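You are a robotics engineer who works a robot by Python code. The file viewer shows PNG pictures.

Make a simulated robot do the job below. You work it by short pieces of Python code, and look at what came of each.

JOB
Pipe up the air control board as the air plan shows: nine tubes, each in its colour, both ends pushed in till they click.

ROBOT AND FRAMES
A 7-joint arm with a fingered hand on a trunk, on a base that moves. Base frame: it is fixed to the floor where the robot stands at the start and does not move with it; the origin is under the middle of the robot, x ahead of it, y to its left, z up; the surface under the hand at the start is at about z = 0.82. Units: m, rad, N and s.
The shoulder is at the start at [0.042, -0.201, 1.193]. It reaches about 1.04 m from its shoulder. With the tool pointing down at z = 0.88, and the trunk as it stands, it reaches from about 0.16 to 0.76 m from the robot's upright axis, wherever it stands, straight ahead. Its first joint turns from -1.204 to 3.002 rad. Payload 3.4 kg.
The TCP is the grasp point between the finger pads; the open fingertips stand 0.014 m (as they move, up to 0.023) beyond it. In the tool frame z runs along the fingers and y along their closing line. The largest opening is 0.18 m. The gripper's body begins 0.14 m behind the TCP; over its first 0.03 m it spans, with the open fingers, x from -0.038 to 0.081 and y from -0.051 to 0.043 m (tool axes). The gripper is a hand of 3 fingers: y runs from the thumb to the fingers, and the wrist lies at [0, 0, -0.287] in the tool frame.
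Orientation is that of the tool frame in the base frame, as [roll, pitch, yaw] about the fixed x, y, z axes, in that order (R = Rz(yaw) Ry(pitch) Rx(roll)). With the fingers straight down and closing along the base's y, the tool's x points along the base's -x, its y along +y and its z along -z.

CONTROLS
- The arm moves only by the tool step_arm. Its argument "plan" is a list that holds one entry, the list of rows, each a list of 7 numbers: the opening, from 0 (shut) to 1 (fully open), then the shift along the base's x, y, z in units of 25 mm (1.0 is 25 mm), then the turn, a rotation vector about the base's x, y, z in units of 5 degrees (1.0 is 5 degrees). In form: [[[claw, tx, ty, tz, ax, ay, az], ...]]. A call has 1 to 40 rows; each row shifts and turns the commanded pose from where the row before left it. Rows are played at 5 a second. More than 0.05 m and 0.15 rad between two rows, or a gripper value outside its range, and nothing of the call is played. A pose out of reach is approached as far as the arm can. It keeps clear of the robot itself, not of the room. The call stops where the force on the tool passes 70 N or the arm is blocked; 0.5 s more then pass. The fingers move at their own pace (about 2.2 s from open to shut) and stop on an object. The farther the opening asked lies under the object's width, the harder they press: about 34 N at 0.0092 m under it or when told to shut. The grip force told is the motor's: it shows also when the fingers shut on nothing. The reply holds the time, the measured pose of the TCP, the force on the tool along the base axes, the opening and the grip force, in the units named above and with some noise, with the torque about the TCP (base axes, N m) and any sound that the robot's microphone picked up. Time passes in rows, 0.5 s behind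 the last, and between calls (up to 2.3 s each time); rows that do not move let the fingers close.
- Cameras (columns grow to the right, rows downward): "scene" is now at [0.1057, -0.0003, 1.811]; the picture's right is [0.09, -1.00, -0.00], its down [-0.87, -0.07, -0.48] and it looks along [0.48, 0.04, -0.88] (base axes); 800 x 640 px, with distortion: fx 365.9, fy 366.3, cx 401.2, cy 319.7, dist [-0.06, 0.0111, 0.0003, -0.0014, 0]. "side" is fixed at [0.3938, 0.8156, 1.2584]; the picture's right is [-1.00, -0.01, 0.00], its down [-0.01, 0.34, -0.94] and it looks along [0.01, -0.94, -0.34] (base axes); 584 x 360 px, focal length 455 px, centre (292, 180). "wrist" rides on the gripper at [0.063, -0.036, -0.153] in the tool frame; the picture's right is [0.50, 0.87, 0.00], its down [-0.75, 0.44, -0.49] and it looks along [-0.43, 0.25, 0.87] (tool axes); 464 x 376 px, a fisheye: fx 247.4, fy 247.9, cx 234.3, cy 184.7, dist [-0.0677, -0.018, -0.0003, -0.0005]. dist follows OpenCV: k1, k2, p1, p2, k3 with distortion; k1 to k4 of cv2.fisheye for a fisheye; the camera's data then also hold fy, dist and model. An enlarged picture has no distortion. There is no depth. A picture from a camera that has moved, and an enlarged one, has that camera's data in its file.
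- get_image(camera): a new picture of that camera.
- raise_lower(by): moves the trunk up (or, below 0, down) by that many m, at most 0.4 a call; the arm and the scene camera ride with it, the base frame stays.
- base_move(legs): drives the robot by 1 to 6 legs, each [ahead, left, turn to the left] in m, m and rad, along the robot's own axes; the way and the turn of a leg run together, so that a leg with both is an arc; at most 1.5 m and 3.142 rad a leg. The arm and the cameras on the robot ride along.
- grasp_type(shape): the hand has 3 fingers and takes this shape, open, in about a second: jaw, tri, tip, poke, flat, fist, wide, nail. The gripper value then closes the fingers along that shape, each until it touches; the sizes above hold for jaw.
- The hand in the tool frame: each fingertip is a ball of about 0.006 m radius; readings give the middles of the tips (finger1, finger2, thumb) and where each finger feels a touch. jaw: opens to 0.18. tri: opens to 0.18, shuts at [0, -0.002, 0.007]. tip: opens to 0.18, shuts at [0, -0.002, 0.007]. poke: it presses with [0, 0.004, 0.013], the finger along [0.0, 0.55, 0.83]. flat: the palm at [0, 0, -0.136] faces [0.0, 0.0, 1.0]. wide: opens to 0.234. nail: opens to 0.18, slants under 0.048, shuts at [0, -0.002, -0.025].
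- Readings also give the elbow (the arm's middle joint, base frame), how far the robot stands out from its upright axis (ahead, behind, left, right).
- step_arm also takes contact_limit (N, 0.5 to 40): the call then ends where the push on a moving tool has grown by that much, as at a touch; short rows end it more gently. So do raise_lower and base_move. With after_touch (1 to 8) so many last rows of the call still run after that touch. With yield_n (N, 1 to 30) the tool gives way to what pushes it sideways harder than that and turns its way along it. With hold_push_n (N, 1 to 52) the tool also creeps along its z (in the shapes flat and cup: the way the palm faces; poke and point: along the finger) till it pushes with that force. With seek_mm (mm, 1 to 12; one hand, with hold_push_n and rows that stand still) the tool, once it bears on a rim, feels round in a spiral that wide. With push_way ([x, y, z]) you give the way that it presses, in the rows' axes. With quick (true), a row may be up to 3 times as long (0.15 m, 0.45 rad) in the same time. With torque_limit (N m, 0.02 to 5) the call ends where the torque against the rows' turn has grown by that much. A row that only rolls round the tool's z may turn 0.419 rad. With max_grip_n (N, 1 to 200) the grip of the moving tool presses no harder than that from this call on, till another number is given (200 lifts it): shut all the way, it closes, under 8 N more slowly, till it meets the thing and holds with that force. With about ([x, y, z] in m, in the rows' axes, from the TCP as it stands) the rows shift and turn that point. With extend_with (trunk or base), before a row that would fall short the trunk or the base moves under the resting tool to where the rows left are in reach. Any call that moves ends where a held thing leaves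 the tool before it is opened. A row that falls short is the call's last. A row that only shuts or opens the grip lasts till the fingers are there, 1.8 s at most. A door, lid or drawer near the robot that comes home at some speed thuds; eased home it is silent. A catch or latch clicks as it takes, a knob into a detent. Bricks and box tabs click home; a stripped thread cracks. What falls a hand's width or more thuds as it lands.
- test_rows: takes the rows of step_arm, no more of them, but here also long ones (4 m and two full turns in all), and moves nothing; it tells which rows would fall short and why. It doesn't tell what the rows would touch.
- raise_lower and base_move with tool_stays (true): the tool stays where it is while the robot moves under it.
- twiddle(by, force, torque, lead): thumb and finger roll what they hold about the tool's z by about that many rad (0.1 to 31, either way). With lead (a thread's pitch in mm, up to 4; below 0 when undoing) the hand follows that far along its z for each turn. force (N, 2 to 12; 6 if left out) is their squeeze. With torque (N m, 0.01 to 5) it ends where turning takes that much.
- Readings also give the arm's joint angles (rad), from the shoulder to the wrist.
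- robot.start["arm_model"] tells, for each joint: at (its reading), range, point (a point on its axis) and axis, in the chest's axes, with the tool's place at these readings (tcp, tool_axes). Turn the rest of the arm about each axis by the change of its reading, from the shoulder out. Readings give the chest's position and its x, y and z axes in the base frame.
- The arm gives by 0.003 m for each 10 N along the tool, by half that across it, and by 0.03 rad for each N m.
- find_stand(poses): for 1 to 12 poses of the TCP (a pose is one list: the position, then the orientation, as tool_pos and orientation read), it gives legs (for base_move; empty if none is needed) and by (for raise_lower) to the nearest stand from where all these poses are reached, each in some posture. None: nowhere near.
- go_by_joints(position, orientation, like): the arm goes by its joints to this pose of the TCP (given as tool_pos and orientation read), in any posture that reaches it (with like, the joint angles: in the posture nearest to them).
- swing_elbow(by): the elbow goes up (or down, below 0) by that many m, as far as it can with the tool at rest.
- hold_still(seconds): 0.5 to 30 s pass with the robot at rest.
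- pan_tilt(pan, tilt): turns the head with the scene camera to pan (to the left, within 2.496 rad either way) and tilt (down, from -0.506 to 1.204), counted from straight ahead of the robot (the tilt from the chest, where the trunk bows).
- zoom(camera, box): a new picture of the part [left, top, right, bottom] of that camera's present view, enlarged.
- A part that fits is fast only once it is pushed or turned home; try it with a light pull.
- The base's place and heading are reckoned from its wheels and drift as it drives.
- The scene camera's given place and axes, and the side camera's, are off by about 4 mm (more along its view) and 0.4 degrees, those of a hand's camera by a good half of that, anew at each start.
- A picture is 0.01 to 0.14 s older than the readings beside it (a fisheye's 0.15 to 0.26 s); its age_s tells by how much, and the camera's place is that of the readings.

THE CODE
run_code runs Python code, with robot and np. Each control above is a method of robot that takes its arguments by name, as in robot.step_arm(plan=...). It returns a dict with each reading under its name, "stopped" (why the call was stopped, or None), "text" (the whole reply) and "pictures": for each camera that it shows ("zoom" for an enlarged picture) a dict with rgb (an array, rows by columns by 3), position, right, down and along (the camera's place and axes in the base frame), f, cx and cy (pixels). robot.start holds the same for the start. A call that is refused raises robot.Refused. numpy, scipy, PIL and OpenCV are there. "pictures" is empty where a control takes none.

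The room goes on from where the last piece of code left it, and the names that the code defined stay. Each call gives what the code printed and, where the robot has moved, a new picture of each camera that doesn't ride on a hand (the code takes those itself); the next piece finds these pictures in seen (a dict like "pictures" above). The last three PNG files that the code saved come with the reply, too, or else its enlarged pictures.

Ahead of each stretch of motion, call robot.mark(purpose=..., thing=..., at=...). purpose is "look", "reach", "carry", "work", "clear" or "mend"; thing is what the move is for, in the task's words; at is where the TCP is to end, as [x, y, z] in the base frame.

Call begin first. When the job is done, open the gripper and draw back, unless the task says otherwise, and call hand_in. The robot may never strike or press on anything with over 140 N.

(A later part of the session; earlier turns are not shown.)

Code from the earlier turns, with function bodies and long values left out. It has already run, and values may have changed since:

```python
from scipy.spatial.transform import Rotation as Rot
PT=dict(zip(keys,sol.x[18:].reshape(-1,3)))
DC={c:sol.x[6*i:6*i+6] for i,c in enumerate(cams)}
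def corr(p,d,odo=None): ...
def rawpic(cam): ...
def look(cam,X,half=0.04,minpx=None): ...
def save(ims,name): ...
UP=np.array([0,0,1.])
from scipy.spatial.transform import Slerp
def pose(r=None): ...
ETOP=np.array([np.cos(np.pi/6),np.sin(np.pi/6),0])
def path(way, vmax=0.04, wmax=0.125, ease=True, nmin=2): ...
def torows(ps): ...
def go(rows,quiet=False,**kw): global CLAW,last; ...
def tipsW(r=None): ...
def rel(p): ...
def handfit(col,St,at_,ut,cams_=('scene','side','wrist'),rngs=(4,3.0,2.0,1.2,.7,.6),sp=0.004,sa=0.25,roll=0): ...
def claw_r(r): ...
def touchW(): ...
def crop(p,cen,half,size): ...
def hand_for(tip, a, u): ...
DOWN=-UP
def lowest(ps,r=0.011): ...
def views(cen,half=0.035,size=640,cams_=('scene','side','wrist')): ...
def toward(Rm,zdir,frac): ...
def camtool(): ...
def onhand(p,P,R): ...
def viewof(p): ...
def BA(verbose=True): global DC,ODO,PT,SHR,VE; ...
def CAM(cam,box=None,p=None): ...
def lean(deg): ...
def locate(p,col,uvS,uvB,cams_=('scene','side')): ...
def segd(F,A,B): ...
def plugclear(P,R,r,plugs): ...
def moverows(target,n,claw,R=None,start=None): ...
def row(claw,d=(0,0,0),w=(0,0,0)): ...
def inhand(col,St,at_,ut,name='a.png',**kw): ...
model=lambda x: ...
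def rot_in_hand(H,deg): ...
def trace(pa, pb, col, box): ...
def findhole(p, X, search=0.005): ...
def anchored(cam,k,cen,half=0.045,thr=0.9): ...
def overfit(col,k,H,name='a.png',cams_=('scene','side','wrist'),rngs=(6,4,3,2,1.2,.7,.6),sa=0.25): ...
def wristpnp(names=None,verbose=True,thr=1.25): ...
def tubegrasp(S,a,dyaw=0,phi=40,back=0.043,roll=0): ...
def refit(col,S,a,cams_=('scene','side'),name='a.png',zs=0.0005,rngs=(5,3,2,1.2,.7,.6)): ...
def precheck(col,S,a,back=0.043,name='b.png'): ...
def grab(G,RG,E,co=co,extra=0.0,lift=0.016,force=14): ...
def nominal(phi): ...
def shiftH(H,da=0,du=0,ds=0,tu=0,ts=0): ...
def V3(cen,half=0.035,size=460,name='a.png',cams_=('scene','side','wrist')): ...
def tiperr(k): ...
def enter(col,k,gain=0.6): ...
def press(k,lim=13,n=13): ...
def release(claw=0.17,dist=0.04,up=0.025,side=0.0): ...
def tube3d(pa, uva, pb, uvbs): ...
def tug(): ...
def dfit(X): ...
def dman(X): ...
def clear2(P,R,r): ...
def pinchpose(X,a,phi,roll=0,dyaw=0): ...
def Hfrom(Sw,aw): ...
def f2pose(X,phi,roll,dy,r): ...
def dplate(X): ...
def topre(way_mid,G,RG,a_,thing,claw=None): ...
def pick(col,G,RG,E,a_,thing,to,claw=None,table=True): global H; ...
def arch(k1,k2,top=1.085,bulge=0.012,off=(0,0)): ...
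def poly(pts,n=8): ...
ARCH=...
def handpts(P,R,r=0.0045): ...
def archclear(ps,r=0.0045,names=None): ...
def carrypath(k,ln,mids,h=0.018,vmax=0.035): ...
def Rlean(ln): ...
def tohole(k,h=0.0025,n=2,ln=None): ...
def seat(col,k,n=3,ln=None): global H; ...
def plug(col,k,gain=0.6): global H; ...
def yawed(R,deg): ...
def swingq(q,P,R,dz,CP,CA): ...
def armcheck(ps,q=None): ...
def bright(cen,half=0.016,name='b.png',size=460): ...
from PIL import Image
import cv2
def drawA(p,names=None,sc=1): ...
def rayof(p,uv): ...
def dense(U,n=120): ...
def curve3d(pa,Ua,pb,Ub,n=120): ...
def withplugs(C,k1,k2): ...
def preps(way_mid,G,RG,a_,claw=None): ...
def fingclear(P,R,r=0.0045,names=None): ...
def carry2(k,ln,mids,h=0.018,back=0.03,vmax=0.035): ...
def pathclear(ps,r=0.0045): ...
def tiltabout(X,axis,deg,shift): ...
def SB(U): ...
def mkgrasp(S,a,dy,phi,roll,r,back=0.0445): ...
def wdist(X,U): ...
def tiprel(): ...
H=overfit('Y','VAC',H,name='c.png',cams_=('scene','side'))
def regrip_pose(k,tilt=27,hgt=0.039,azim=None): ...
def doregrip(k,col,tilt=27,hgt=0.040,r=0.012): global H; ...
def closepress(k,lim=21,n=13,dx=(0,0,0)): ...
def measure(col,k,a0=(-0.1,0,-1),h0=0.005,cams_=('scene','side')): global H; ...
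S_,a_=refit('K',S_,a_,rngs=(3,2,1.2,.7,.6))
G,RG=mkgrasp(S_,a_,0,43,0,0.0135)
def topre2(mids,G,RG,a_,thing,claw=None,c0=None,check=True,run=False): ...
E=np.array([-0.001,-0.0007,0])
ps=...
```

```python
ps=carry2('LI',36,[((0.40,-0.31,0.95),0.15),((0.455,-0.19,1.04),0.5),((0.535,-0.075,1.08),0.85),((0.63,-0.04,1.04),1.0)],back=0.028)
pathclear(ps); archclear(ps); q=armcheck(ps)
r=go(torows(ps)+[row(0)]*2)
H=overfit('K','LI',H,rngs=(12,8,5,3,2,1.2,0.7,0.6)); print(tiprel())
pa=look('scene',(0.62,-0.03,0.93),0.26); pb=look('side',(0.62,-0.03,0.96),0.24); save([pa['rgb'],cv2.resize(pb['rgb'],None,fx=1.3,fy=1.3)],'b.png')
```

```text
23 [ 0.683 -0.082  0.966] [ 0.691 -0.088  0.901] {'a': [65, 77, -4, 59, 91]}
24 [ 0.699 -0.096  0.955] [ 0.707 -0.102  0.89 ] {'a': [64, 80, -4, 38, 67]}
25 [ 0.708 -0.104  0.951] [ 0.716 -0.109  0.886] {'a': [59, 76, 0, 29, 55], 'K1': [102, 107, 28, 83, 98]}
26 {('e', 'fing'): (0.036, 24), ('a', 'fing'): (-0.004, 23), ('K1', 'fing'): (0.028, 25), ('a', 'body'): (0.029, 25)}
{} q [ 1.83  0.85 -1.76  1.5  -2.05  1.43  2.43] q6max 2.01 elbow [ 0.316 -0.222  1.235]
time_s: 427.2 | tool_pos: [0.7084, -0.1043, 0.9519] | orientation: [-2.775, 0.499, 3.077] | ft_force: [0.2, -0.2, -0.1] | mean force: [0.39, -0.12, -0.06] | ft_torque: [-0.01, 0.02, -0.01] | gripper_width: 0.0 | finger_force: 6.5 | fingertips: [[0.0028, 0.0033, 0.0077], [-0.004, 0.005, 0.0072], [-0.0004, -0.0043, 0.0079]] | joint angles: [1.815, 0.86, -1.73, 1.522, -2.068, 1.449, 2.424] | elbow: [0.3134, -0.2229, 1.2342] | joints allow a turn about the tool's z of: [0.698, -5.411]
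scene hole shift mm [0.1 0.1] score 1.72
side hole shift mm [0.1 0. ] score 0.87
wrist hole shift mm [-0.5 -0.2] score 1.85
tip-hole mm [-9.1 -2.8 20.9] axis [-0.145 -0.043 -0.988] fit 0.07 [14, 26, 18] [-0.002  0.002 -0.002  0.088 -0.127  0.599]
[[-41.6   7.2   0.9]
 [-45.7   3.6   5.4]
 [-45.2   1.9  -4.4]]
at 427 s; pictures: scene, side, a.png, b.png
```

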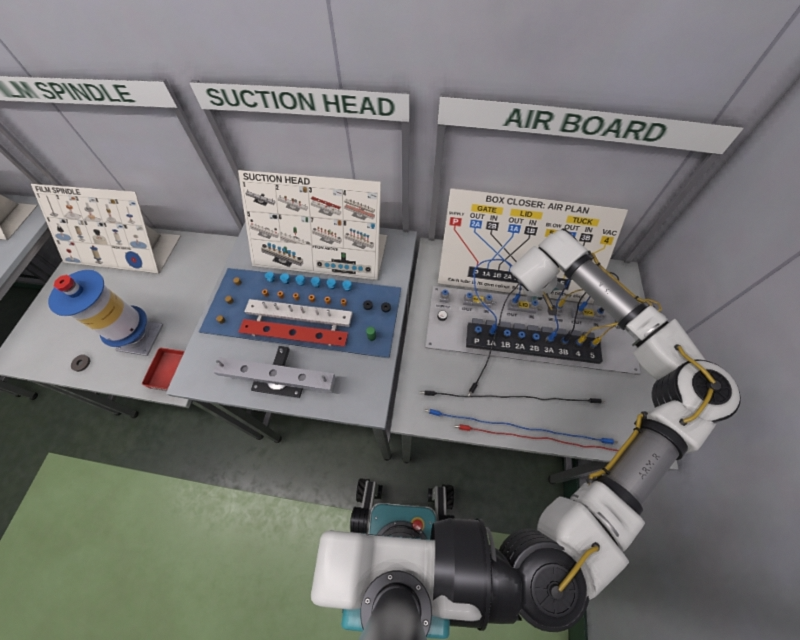

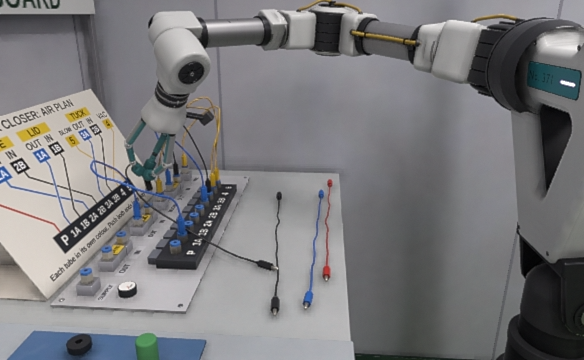

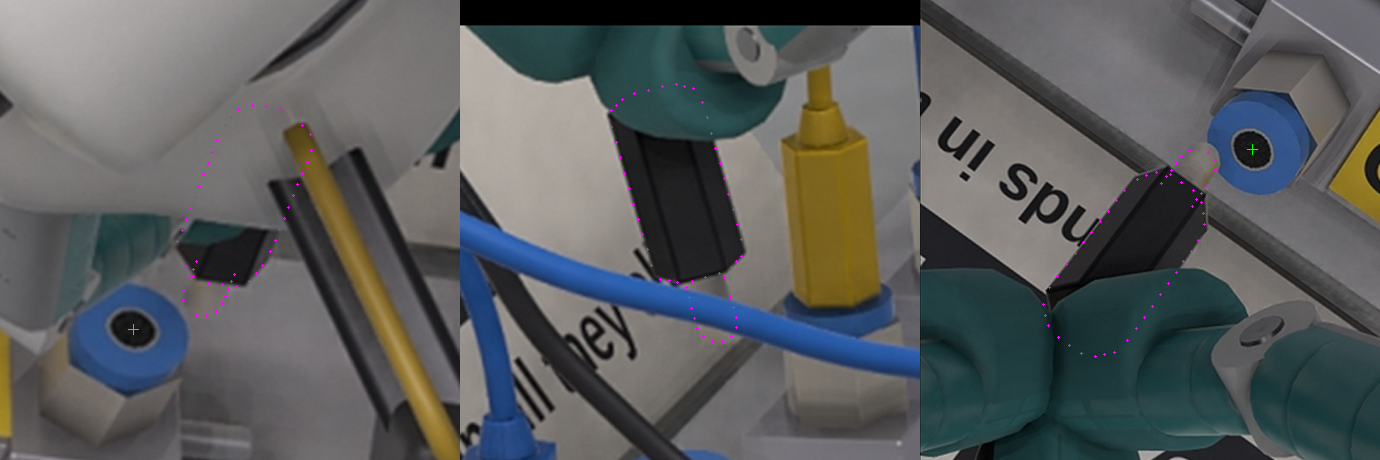

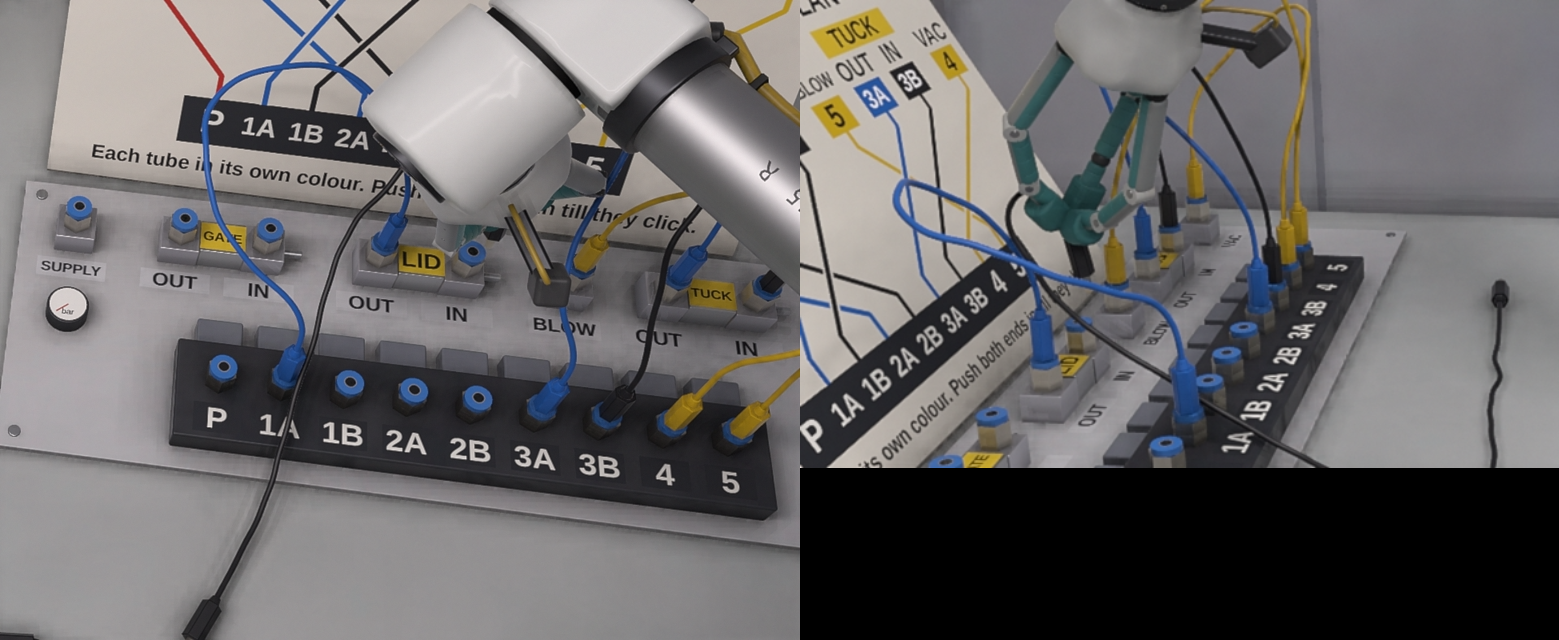

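```python
robot.mark(purpose='work',thing='black plug into LID IN',at=list(map(float,PT['LI']+UP*0.045)))
P,R=pose(); Pt,Rt=hand_for(PT['LI']+UP*0.0035,DOWN,lean(40)); print(fingclear(Pt,Rt))
r=tohole('LI',0.0035,3,40); print(r['tool_pos'],r['stopped'])
H=overfit('K','LI',H,name='c.png'); print(tiprel()); bright(PT['LI']+UP*0.008);
```

```text
{'a': [65, 68, -1, 21, 52], 'K1': [114, 116, 27, 76, 98]}
[0.7081, -0.1043, 0.9351] None
scene hole shift mm [-2.4 -2.4] score 0.0
side hole shift mm [0.4 0. ] score 0.72
wrist hole shift mm [ 0.2 -0.7] score 1.3
tip-hole mm [-0.8 -1.   3.5] axis [-0.003 -0.012 -1.   ] fit 0.05 [0, 21, 23] [ 0.001  0.    -0.    -0.007 -0.015 -0.461]
[[-42.5   6.9   0.8]
 [-46.6   3.3   5.3]
 [-45.9   1.6  -4.5]]
at 429 s; pictures: scene, side, c.png, b.png
```

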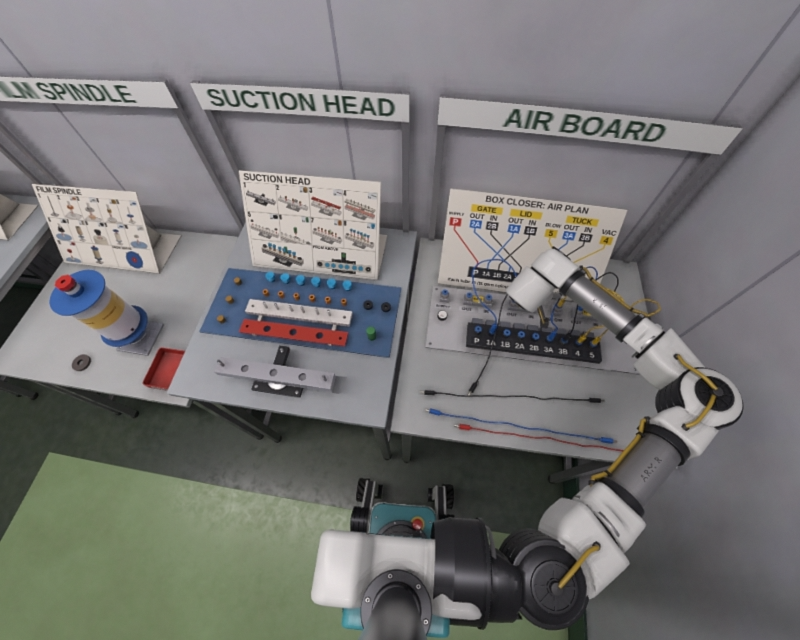

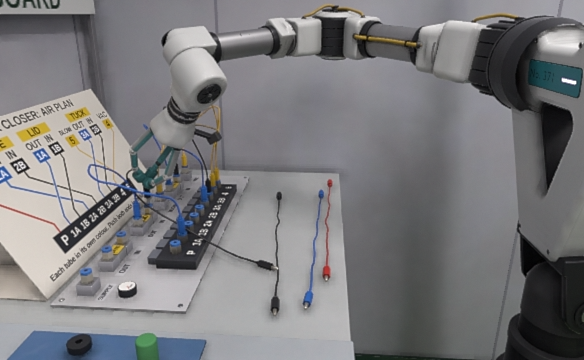

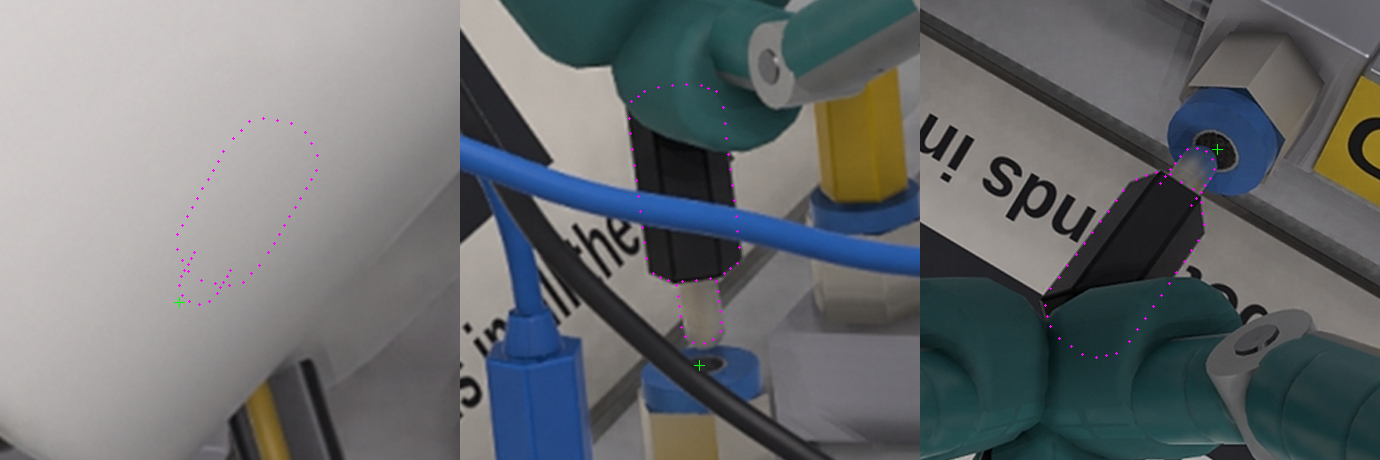

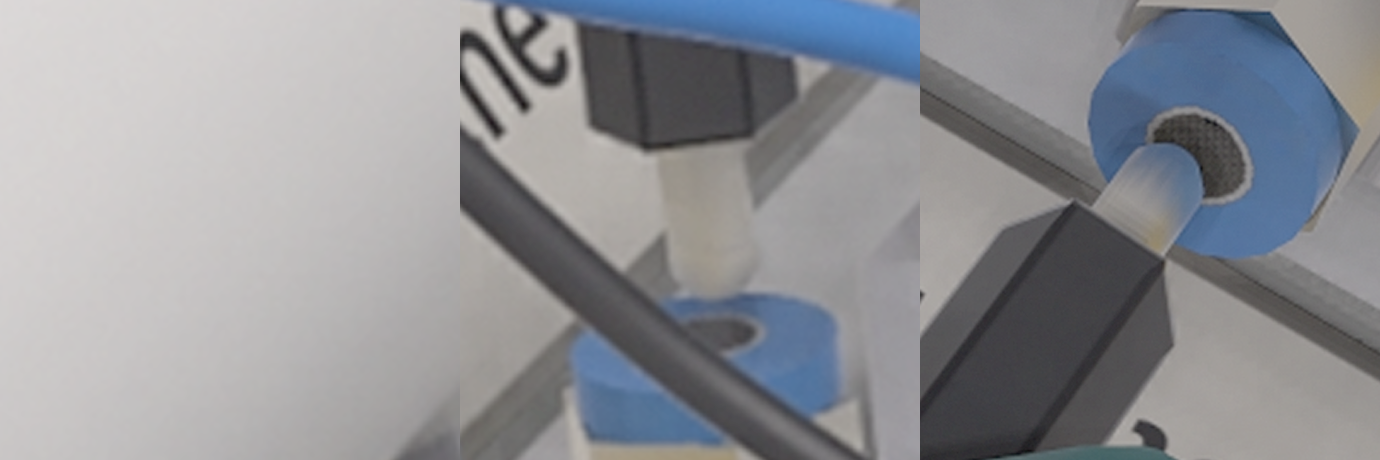

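```python
def enter2(col,k,gain=0.7,cams_=('scene','side','wrist')):
    global H
    e=tiperr(k); z0=pose()[0][2]; d=-e*gain; d[2]=-0.0005
    r=go([row(0,d),row(0)]+[row(0,-UP*0.002)]*8,contact_limit=4)
    print('depth',(z0-pose()[0][2]-e[2])*1000)
    H=overfit(col,k,H,name='c.png',cams_=cams_); print(tiprel())
enter2('K','LI',0.5,('side','wrist'))
```

```text
time_s: 431.2 | tool_pos: [0.7085, -0.1037, 0.9235] | orientation: [-2.846, 0.643, 2.971] | ft_force: [-0.4, -0.3, -0.1] | ft_torque: [0.0, 0.01, -0.01] | gripper_width: 0.0 | finger_force: 11.9 | fingertips: [[0.0028, 0.0033, 0.0077], [-0.0041, 0.0043, 0.0083], [0.0007, -0.0039, 0.0074]] | joint angles: [1.758, 0.899, -1.747, 1.627, -2.206, 1.37, 2.663] | elbow: [0.3054, -0.234, 1.2188] | joints allow a turn about the tool's z of: [0.349, -5.76] | stopped in row 10: the force on the tool changed by as much as was asked; the commanded pose now lies on the row's line, as far along as the tool got
depth 8.063471889872552
side hole shift mm [-1.7  2. ] score 0.63
wrist hole shift mm [-0.4  1.9] score 0.71
tip-hole mm [-0.1 -0.1 -6.8] axis [ 0.008  0.003 -1.   ] fit 0.04 [21, 19] [-0.001 -0.    -0.     0.003  0.019 -0.381]
[[-41.2   7.    1.4]
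 [-44.6   2.4   5.5]
 [-44.4   3.   -4. ]]
at 431 s; pictures: scene, side, c.png
```

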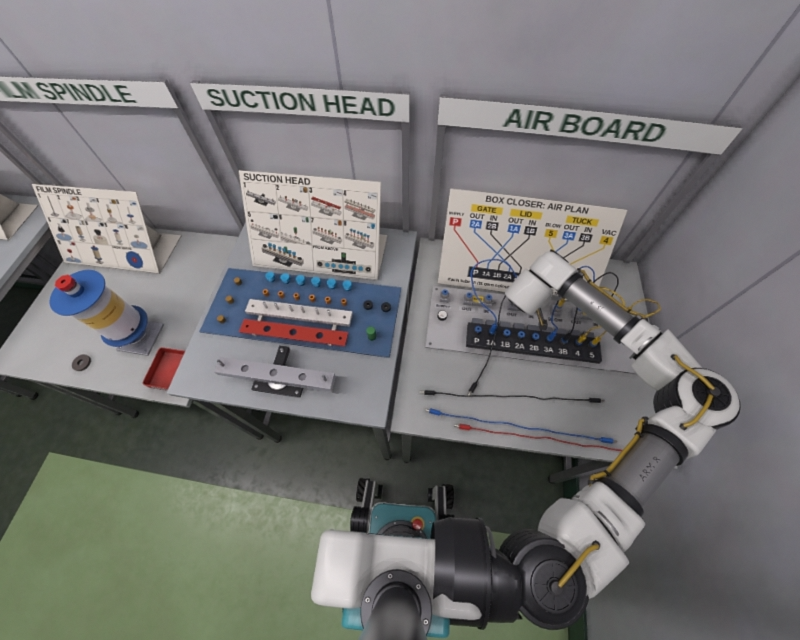

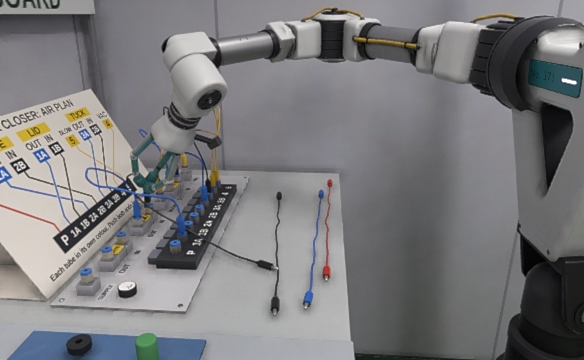

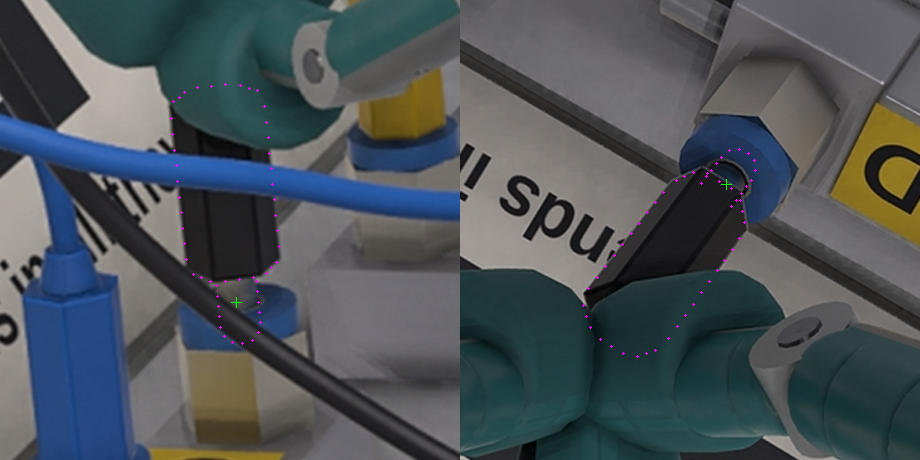

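```python
def press2(k,lim=19,n=13,bias=0.00033,b0=0.0008,grip=14):
    P,R=pose(); ub=-R[:,2].copy(); ub[2]=0; ub/=np.linalg.norm(ub)
    r=go([row(0,ub*b0-UP*0.002)]+[row(0,-UP*0.002+ub*bias)]*(n-1),contact_limit=lim,max_grip_n=grip)
    ok='snap' in r['text']; print('snap',ok)
    if ok: tug()
    bright(PT[k]+UP*0.018,half=0.03); return ok
ok=press2('LI')
```

```text
time_s: 434.4 | tool_pos: [0.7033, -0.0997, 0.9041] | orientation: [-2.843, 0.651, 2.969] | ft_force: [-1.6, 0.9, 9.9] | ft_torque: [-0.05, -0.06, 0.01] | gripper_width: 0.0 | finger_force: 10.3 | fingertips: [[-0.0023, 0.0018, 0.0068], [-0.0057, 0.0027, 0.0074], [0.0, -0.005, 0.0082]] | joint angles: [1.721, 0.895, -1.751, 1.637, -2.241, 1.353, 2.702] | elbow: [0.3047, -0.2298, 1.209] | joints allow a turn about the tool's z of: [0.349, -5.934] | heard: snap
snap True
tug [0.7045, -0.1016, 0.9171] [-0.3, 0.3, -0.7] None
at 437 s; pictures: scene, side, b.png
```

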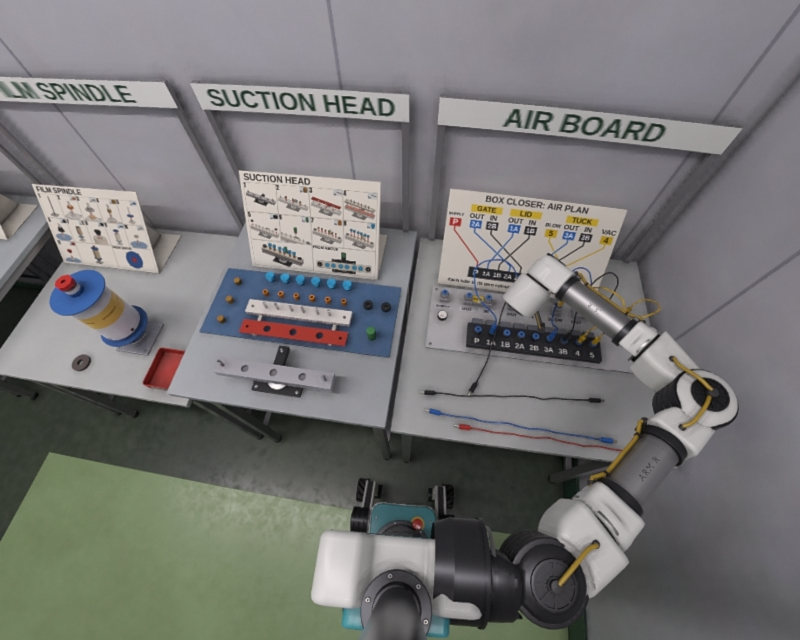

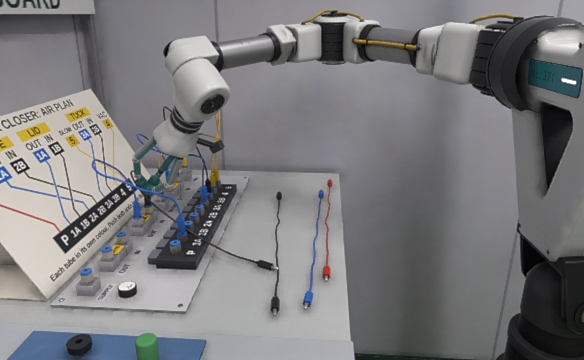

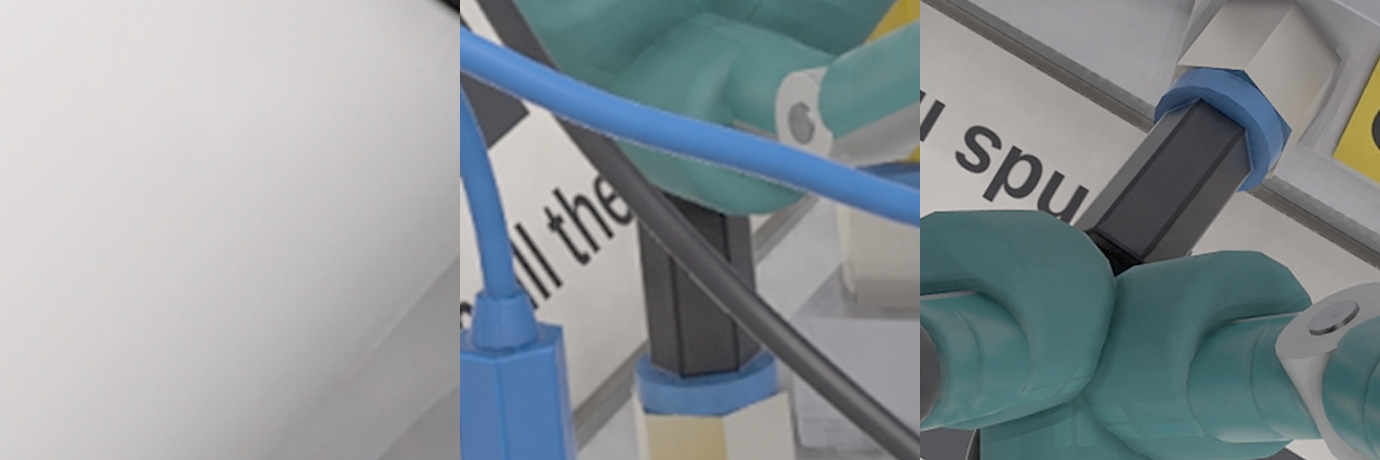

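```python
r=release(claw=0.12,dist=0.04,up=0.04)
pl=look('scene',(0.48,0.06,0.827),0.09); pls=look('side',(0.48,0.06,0.827),0.09)
save([pl['rgb'],pls['rgb']],'b.png')
pa=look('scene',(0.62,-0.03,0.93),0.26); pb=look('side',(0.64,-0.03,0.96),0.2); save([pa['rgb'],cv2.resize(pb['rgb'],None,fx=1.3,fy=1.3)],'c.png')
w=robot.get_image(camera='wrist')['pictures']['wrist']; Image.fromarray(w['rgb']).resize((696,564),Image.LANCZOS).save('a.png')
```

```text
released [0.6772, -0.0682, 0.9542] [0.2, 0.0, -0.5] None False
at 440 s; pictures: scene, side, b.png, c.png, a.png
```

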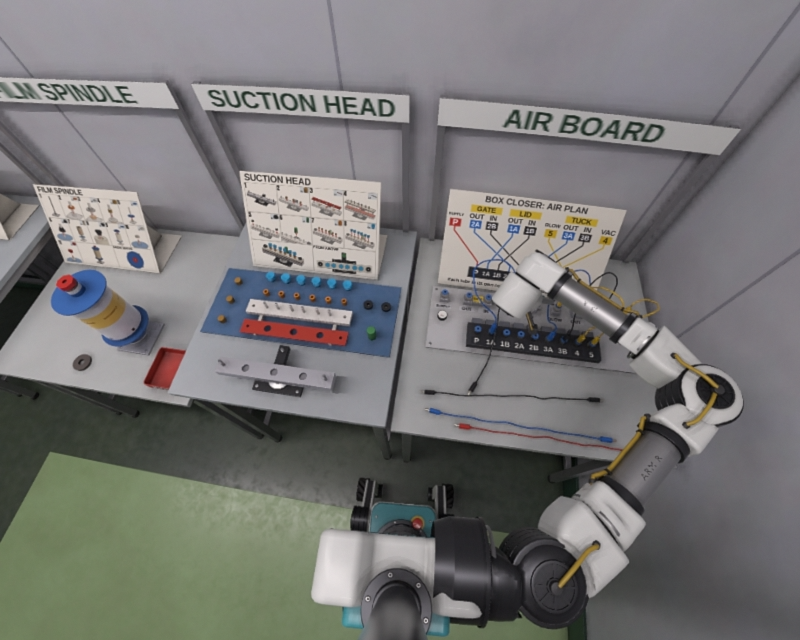

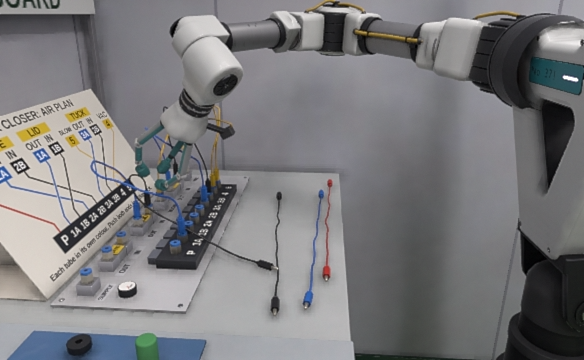

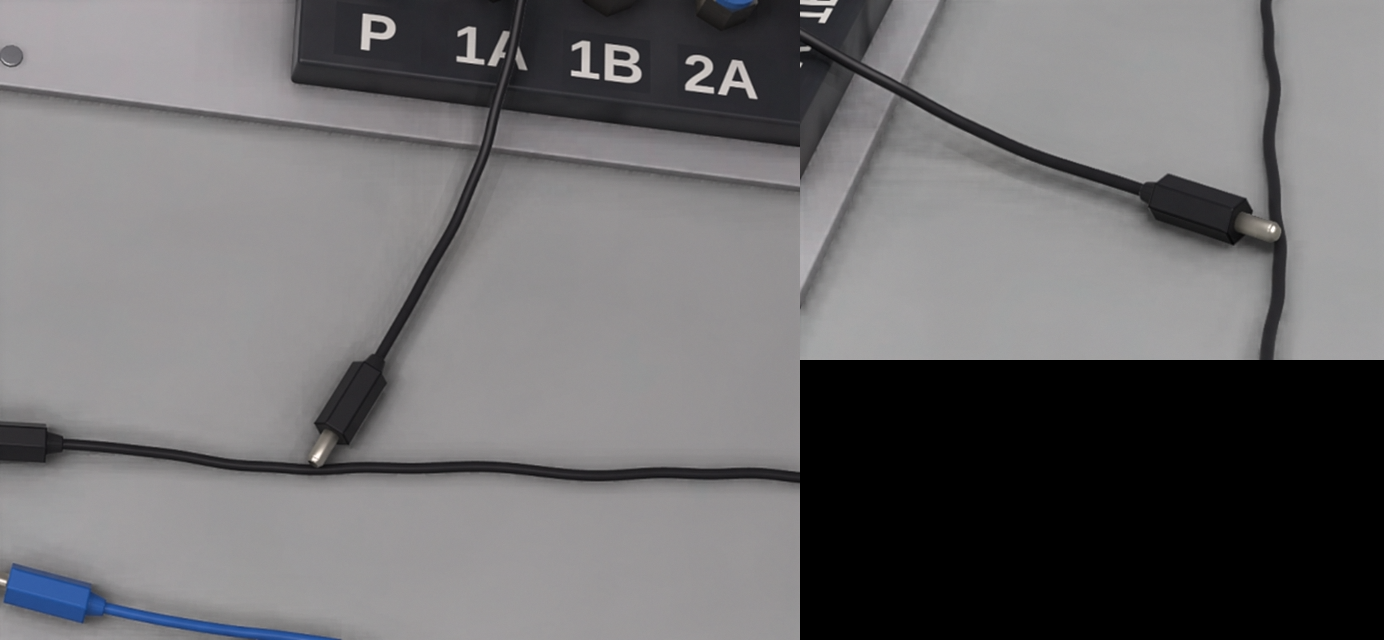

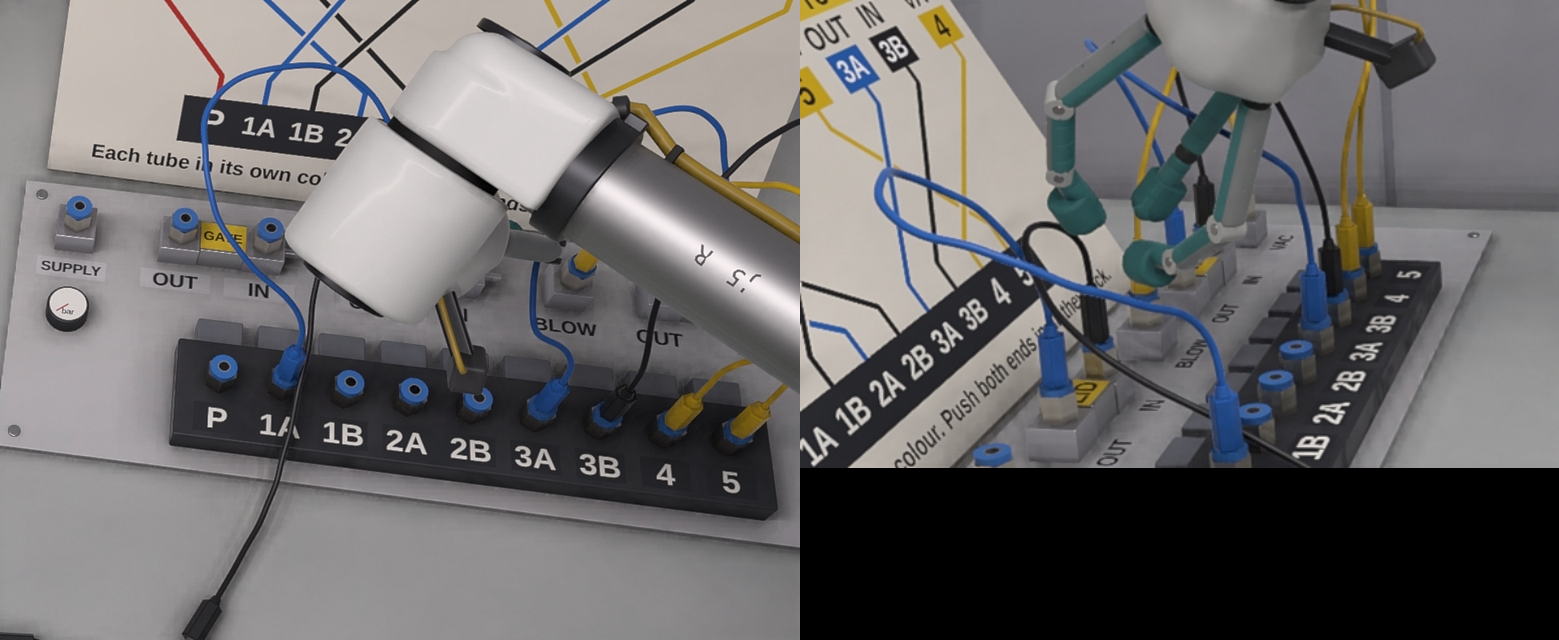

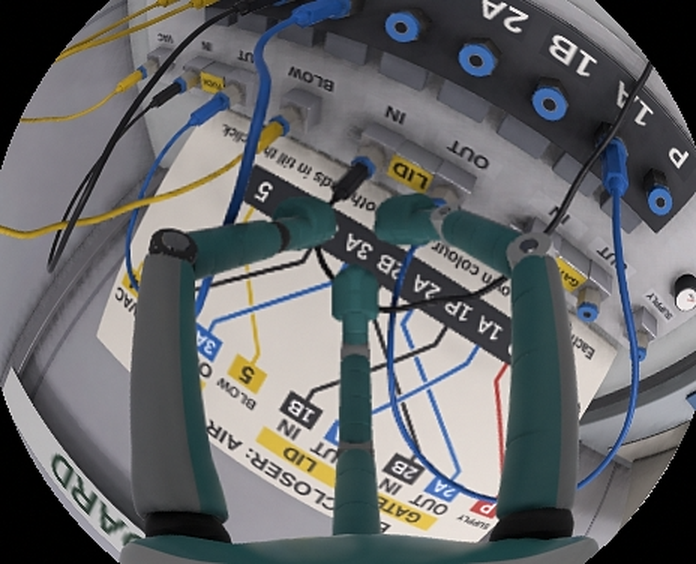

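```python
S_,a_,ims=locate(pl,'K',(314,464),(380,358))
S_,a_=refit('K',S_,a_,rngs=(3,2,1.2,.7,.6))
side_poly=[(1145-800,190),(1100-800,175),(1030-800,152),(960-800,120),(900-800,90),(830-800,52),(800-800,35)]
for uv in [(388,342),(398,322),(420,280),(455,222),(485,155),(505,80)]: print(tube3d(pl,uv,pls,side_poly))
print(np.degrees(np.arctan2(a_[1],a_[0])), S_-a_*0.0445)
print([ (j['range']) for j in robot.start['arm_model']['joints']] if 'joints' in robot.start['arm_model'] else robot.start['arm_model'])
P,R=pose()
for dy in (0,-12,-24):
    for phi in (43,47):
        G,RG=mkgrasp(S_,a_,dy,phi,0,0.0135)
        ps=path([(P,R,0),(np.array([0.56,0.0,1.0]),Slerp([0,1],Rot.from_matrix([R,RG]))(0.4).as_matrix(),0),(G+UP*0.05,RG,0),(G,RG,0)])
        print(dy,phi,np.array(plugclear(G,RG,0.0135,[(S_,a_)])),clear2(G,RG,0.0135).min(),fingclear(G,RG,0.0135)); armcheck(ps)
```

```text
[ 0.4344  0.0844  0.8273  2.6123 -0.0009  0.0226] 0.09 [32, 25]
plug [0.4345 0.0844 0.8273 2.6119 0.0002 0.0153] 0.08 [32, 26]
(np.float64(0.37479480773662005), array([0.4702, 0.0634, 0.828 ]))
(np.float64(0.6409547213681952), array([0.4779, 0.0597, 0.8285]))
(np.float64(0.5645622883292496), array([0.4942, 0.0516, 0.8295]))
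(np.float64(0.4701580517461376), array([0.5164, 0.0388, 0.8325]))
(np.float64(0.48416904335665617), array([0.5409, 0.0283, 0.839 ]))
(np.float64(0.0647093447592042), array([0.5661, 0.0225, 0.851 ]))
149.64901539826758 [0.4729 0.0619 0.8273]
{'at': [1.87256, 0.51033, -1.20602, 1.69297, -1.29172, 2.00957, 2.85274], 'range': [[-1.15192, 2.96706], [-0.40143, 2.56563], [-2.56563, 2.56563], [0.03491, 2.51327], [-2.86234, 2.86234], [-2.00713, 2.00713], [-3.00197, 3.00197]], 'point': [[0.0158, -0.1222, 0.0008], [0.0158, -0.1971, 0.001], [0.1119, -0.2534, 0.0315], [0.3466, -0.3586, 0.1178], [0.3999, -0.2721, 0.1779], [0.3907, -0.043, 0.2789], [0.3949, -0.0433, 0.2241]], 'axis': [[-0.0002, -1.0, 0.0032], [0.3005, -0.0032, -0.9538], [0.8321, -0.4879, 0.2638], [-0.447, -0.3084, 0.8397], [0.2244, 0.87, 0.439], [-0.9555, 0.2849, -0.076], [0.0777, -0.0054, -0.997]], 'slides': [False, False, False, False, False, False, False], 'tcp': [0.413, -0.0446, -0.0074], 'tool_axes': [[-0.997, 0.0, -0.0777], [0.0004, 1.0, -0.0054], [0.0777, -0.0054, -0.997]]}
0 43 [0.0092 0.013  0.013 ] 0.0153 {'e': [68, 20, 62, 2, 100], 'a': [146, 150, 115, 15, 85]}
{('Y1', 'fore'): (0.03, 15), ('e', 'fore'): (0.048, 16), ('a', 'fore'): (-0.046, 14), ('K1', 'fore'): (-0.002, 16)} q [ 1.37  0.73 -1.65  1.07 -1.01  1.8   1.89] q6max 1.84 elbow [ 0.337 -0.186  1.112]
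0 47 [0.008  0.0131 0.0131] 0.0204 {'e': [77, 27, 66, 9, 106], 'a': [153, 151, 117, 22, 95]}
{('Y1', 'fore'): (0.039, 16), ('a', 'fore'): (-0.048, 16), ('K1', 'fore'): (0.008, 16)} q [ 1.39  0.77 -1.65  1.15 -1.05  1.74  1.94] q6max 1.79 elbow [ 0.331 -0.196  1.12 ]
-12 43 [0.0095 0.0144 0.0114] 0.0147 {'e': [80, 32, 87, 24, 122], 'a': [139, 130, 111, -29, 99], 'K1': [188, 179, 152, 25, 136]}
{('Y1', 'fore'): (0.011, 14), ('a', 'fore'): (-0.029, 14), ('K1', 'fore'): (-0.022, 15), ('Y2', 'fore'): (0.03, 16)} q [ 1.33  0.84 -1.62  1.17 -0.95  1.67  2.05] q6max 1.71 elbow [ 0.308 -0.217  1.111]
-12 47 [0.0084 0.0145 0.0115] 0.0194 {'e': [86, 36, 89, 28, 126], 'a': [147, 133, 115, -8, 110]}
{('Y1', 'fore'): (0.022, 14), ('a', 'fore'): (-0.035, 14), ('K1', 'fore'): (-0.013, 15), ('Y2', 'fore'): (0.042, 15)} q [ 1.35  0.87 -1.62  1.24 -1.    1.62  2.09] q6max 1.67 elbow [ 0.304 -0.224  1.119]
-24 43 [0.0103 0.0157 0.0097] 0.0161 {'a': [137, 117, 116, -12, 119], 'K1': [183, 163, 151, 12, 152]}
{('Y1', 'fore'): (0.017, 14), ('a', 'fore'): (-0.017, 16), ('K1', 'fore'): (-0.028, 16), ('Y2', 'fore'): (0.012, 16)} q [ 1.29  0.96 -1.59  1.29 -0.9   1.52  2.19] q6max 1.62 elbow [ 0.275 -0.247  1.112]
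-24 47 [0.0093 0.0157 0.0098] 0.0207 {'a': [145, 120, 120, 2, 129]}
{('Y1', 'fore'): (0.023, 13), ('a', 'fore'): (-0.007, 15), ('K1', 'fore'): (-0.014, 15), ('Y2', 'fore'): (0.026, 15)} q [ 1.32  0.97 -1.59  1.35 -0.96  1.48  2.24] q6max 1.62 elbow [ 0.273 -0.251  1.12 ]
at 440 s; pictures: a.png
```

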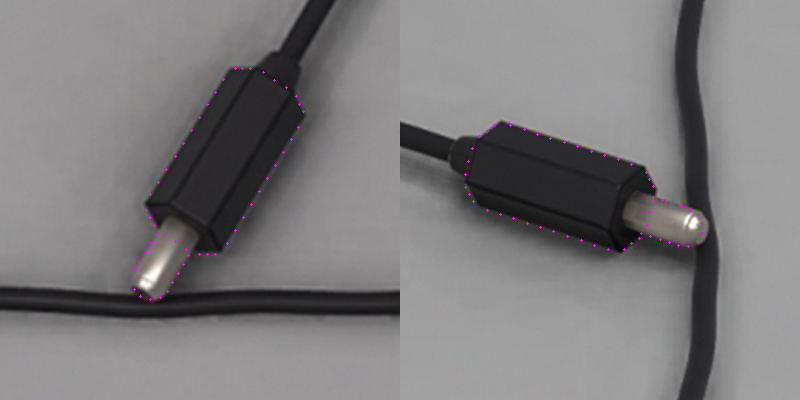

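```python
wc=corr(rawpic('wrist'),DC['wrist'],None); print({k:(v if k!='rgb' else v.shape) for k,v in wc.items()})
_rayof=rayof
def rayof(p,uv):
    if p.get('model')=='fisheye' or (p.get('dist') is not None and len(p['dist'])==4):
        K=np.array([[p['f'],0,p['cx']],[0,p.get('fy',p['f']),p['cy']],[0,0,1.]])
        x=cv2.fisheye.undistortPoints(np.array(uv,float).reshape(1,1,2),K,np.array(p['dist'],float)).ravel()
        d=np.array(p['along'])+np.array(p['right'])*x[0]+np.array(p['down'])*x[1]
    else:
        d=np.array(p['along'])+np.array(p['right'])*(uv[0]-p['cx'])/p['f']+np.array(p['down'])*(uv[1]-p['cy'])/p['f']
    return np.array(p['position']),d/np.linalg.norm(d)
Aw=np.array([(300,17),(268,35),(260,70),(252,140),(235,210),(212,280),(197,312),(165,318),(137,292),(130,250),(150,170),(192,120)])/1.5
Ab=SB([(1313,265),(1308,215),(1297,175),(1265,155),(1230,137),(1170,105),(1120,70),(1090,42),(1095,55),(1125,100),(1160,165),(1175,212)])
Ac=curve3d(wc,Aw,pb,Ab); print(Ac[::4].round(3))
Image.fromarray(drawA(pb,sc=2)).save('b.png')
```

```text
{'position': array([ 0.5341, -0.036 ,  1.0439]), 'right': array([-0.1033,  0.8578, -0.5035]), 'down': array([0.4878, 0.4848, 0.726 ]), 'along': array([ 0.8668, -0.1706, -0.4685]), 'f': 247.4, 'cx': 234.3, 'cy': 184.7, 'fy': 247.9, 'dist': array([-0.0677, -0.018 , -0.0003, -0.0005]), 'model': 'fisheye', 'age_s': 0.234, 'rgb': (376, 464, 3)}
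res mm [0.6 1.3 2.3] len 0.425
[[ 0.598 -0.146  0.899]
 [ 0.596 -0.132  0.937]
 [ 0.598 -0.105  0.971]
 [ 0.614 -0.101  0.982]
 [ 0.633 -0.102  0.992]
 [ 0.659 -0.107  1.005]
 [ 0.684 -0.116  1.019]
 [ 0.718 -0.159  1.029]
 [ 0.735 -0.216  1.007]
 [ 0.73  -0.245  0.972]
 [ 0.72  -0.259  0.938]
 [ 0.71  -0.256  0.905]]
at 440 s; pictures: b.png
```

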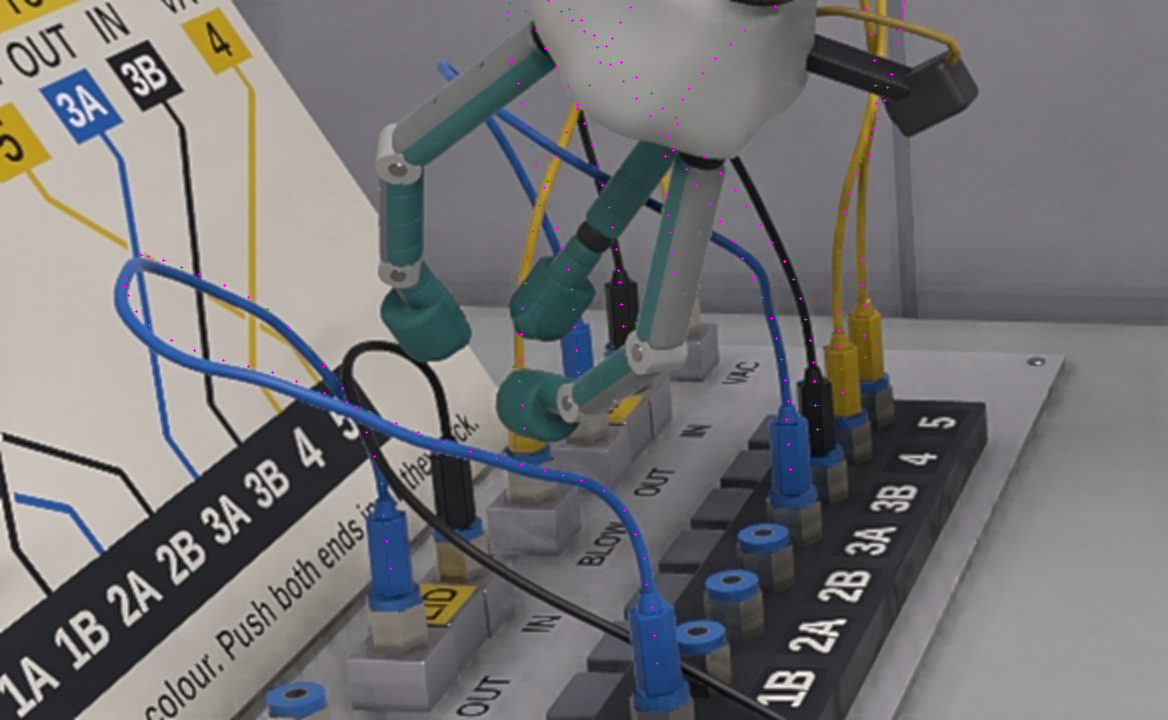

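```python
ARCH['a']=withplugs(Ac,'3A','TO')
for dy,phi in ((0,46),(-8,46),(6,46)):
    G,RG=mkgrasp(S_,a_,dy,phi,0,0.0135)
    mids=[((0.63,-0.035,0.99),0.15),((0.54,0.02,0.985),0.55)]
    print(dy,phi,fingclear(G,RG,0.0135)); ps=topre2(mids,G,RG,a_,''); armcheck(ps+[(G,RG,0)])
```

```text
0 46 {'e': [74, 25, 65, 7, 104], 'a': [136, 137, 103, 30, 78]}
15 {('e', 'fing'): (0.027, 14), ('a', 'fing'): (0.003, 0), ('e', 'body'): (0.013, 14), ('a', 'body'): (0.036, 14)}
{('Y1', 'fore'): (0.036, 14), ('a', 'fore'): (-0.032, 14), ('K1', 'fore'): (0.006, 14)} q [ 1.4   0.77 -1.63  1.14 -1.04  1.78  1.94] q6max 1.8 elbow [ 0.332 -0.195  1.123]
{('Y1', 'fore'): (0.036, 14), ('a', 'fore'): (-0.04, 15), ('K1', 'fore'): (0.006, 15)} q [ 1.38  0.76 -1.64  1.13 -1.05  1.76  1.93] q6max 1.8 elbow [ 0.332 -0.193  1.117]
-8 46 {'e': [81, 31, 80, 20, 118], 'a': [131, 124, 99, 13, 87]}
15 {('e', 'fing'): (0.031, 12), ('a', 'fing'): (0.003, 0), ('e', 'body'): (0.025, 14), ('a', 'body'): (0.021, 14)}
{('Y1', 'fore'): (0.022, 14), ('a', 'fore'): (-0.027, 14), ('K1', 'fore'): (-0.008, 14)} q [ 1.37  0.83 -1.61  1.2  -1.    1.7   2.05] q6max 1.73 elbow [ 0.314 -0.215  1.122]
{('Y1', 'fore'): (0.022, 14), ('a', 'fore'): (-0.036, 15), ('K1', 'fore'): (-0.01, 15), ('Y2', 'fore'): (0.046, 15)} q [ 1.35  0.83 -1.61  1.19 -1.01  1.68  2.03] q6max 1.73 elbow [ 0.314 -0.213  1.115]
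6 46 {'e': [71, 26, 54, -1, 94]}
15 {('e', 'fing'): (0.027, 14), ('a', 'fing'): (0.003, 0), ('e', 'body'): (0.006, 14)}
{('Y1', 'fore'): (0.048, 14), ('e', 'fore'): (0.046, 14), ('a', 'fore'): (-0.018, 14), ('K1', 'fore'): (0.019, 14)} q [ 1.41  0.72 -1.65  1.1  -1.07  1.83  1.86] q6max 1.85 elbow [ 0.344 -0.181  1.125]
{('Y1', 'fore'): (0.048, 14), ('e', 'fore'): (0.038, 15), ('a', 'fore'): (-0.026, 15), ('K1', 'fore'): (0.017, 15)} q [ 1.39  0.71 -1.66  1.09 -1.08  1.81  1.85] q6max 1.85 elbow [ 0.344 -0.178  1.118]
at 440 s; pictures: none, as the robot has not moved
```

```python
G,RG=mkgrasp(S_,a_,3,47,0,0.0135)
r=topre2(mids,G,RG,a_,'second black tube, left plug (for port 1B)',check=True,run=True)
if r: S2,a2=precheck('K',S_,a_); print(S2-S_, tipsW())
```

```text
15 {('e', 'fing'): (0.028, 14), ('a', 'fing'): (0.003, 0), ('e', 'body'): (0.011, 14)}
{('Y1', 'fore'): (0.044, 14), ('a', 'fore'): (-0.022, 14), ('K1', 'fore'): (0.016, 14)} q [ 1.41  0.75 -1.64  1.14 -1.06  1.79  1.91] q6max 1.81 elbow [ 0.337 -0.19   1.126]
time_s: 443.8 | tool_pos: [0.4739, 0.0587, 0.8543] | orientation: [2.7, -0.633, -2.943] | ft_force: [0.0, -0.3, 0.0] | mean force: [0.18, -0.18, 0.06] | ft_torque: [-0.04, -0.02, -0.03] | gripper_width: 0.016 | finger_force: 0.0 | fingertips: [[0.013, 0.007, 0.0076], [-0.012, 0.0071, 0.0071], [0.0006, -0.0136, 0.0069]] | joint angles: [1.415, 0.764, -1.623, 1.18, -1.065, 1.798, 1.939] | elbow: [0.3314, -0.191, 1.1243] | joints allow a turn about the tool's z of: [1.047, -4.887]
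PRE [0.4762 0.06   0.8529]
plug [ 0.4357  0.08    0.8271  2.6338 -0.1132  0.0591] 0.13 [10]
[ 0.0012 -0.0043 -0.0002] [[0.4595 0.0656 0.8589]
 [0.4796 0.0695 0.8445]
 [0.4683 0.048  0.8449]]
at 444 s; pictures: scene, side, c.png, b.png
```

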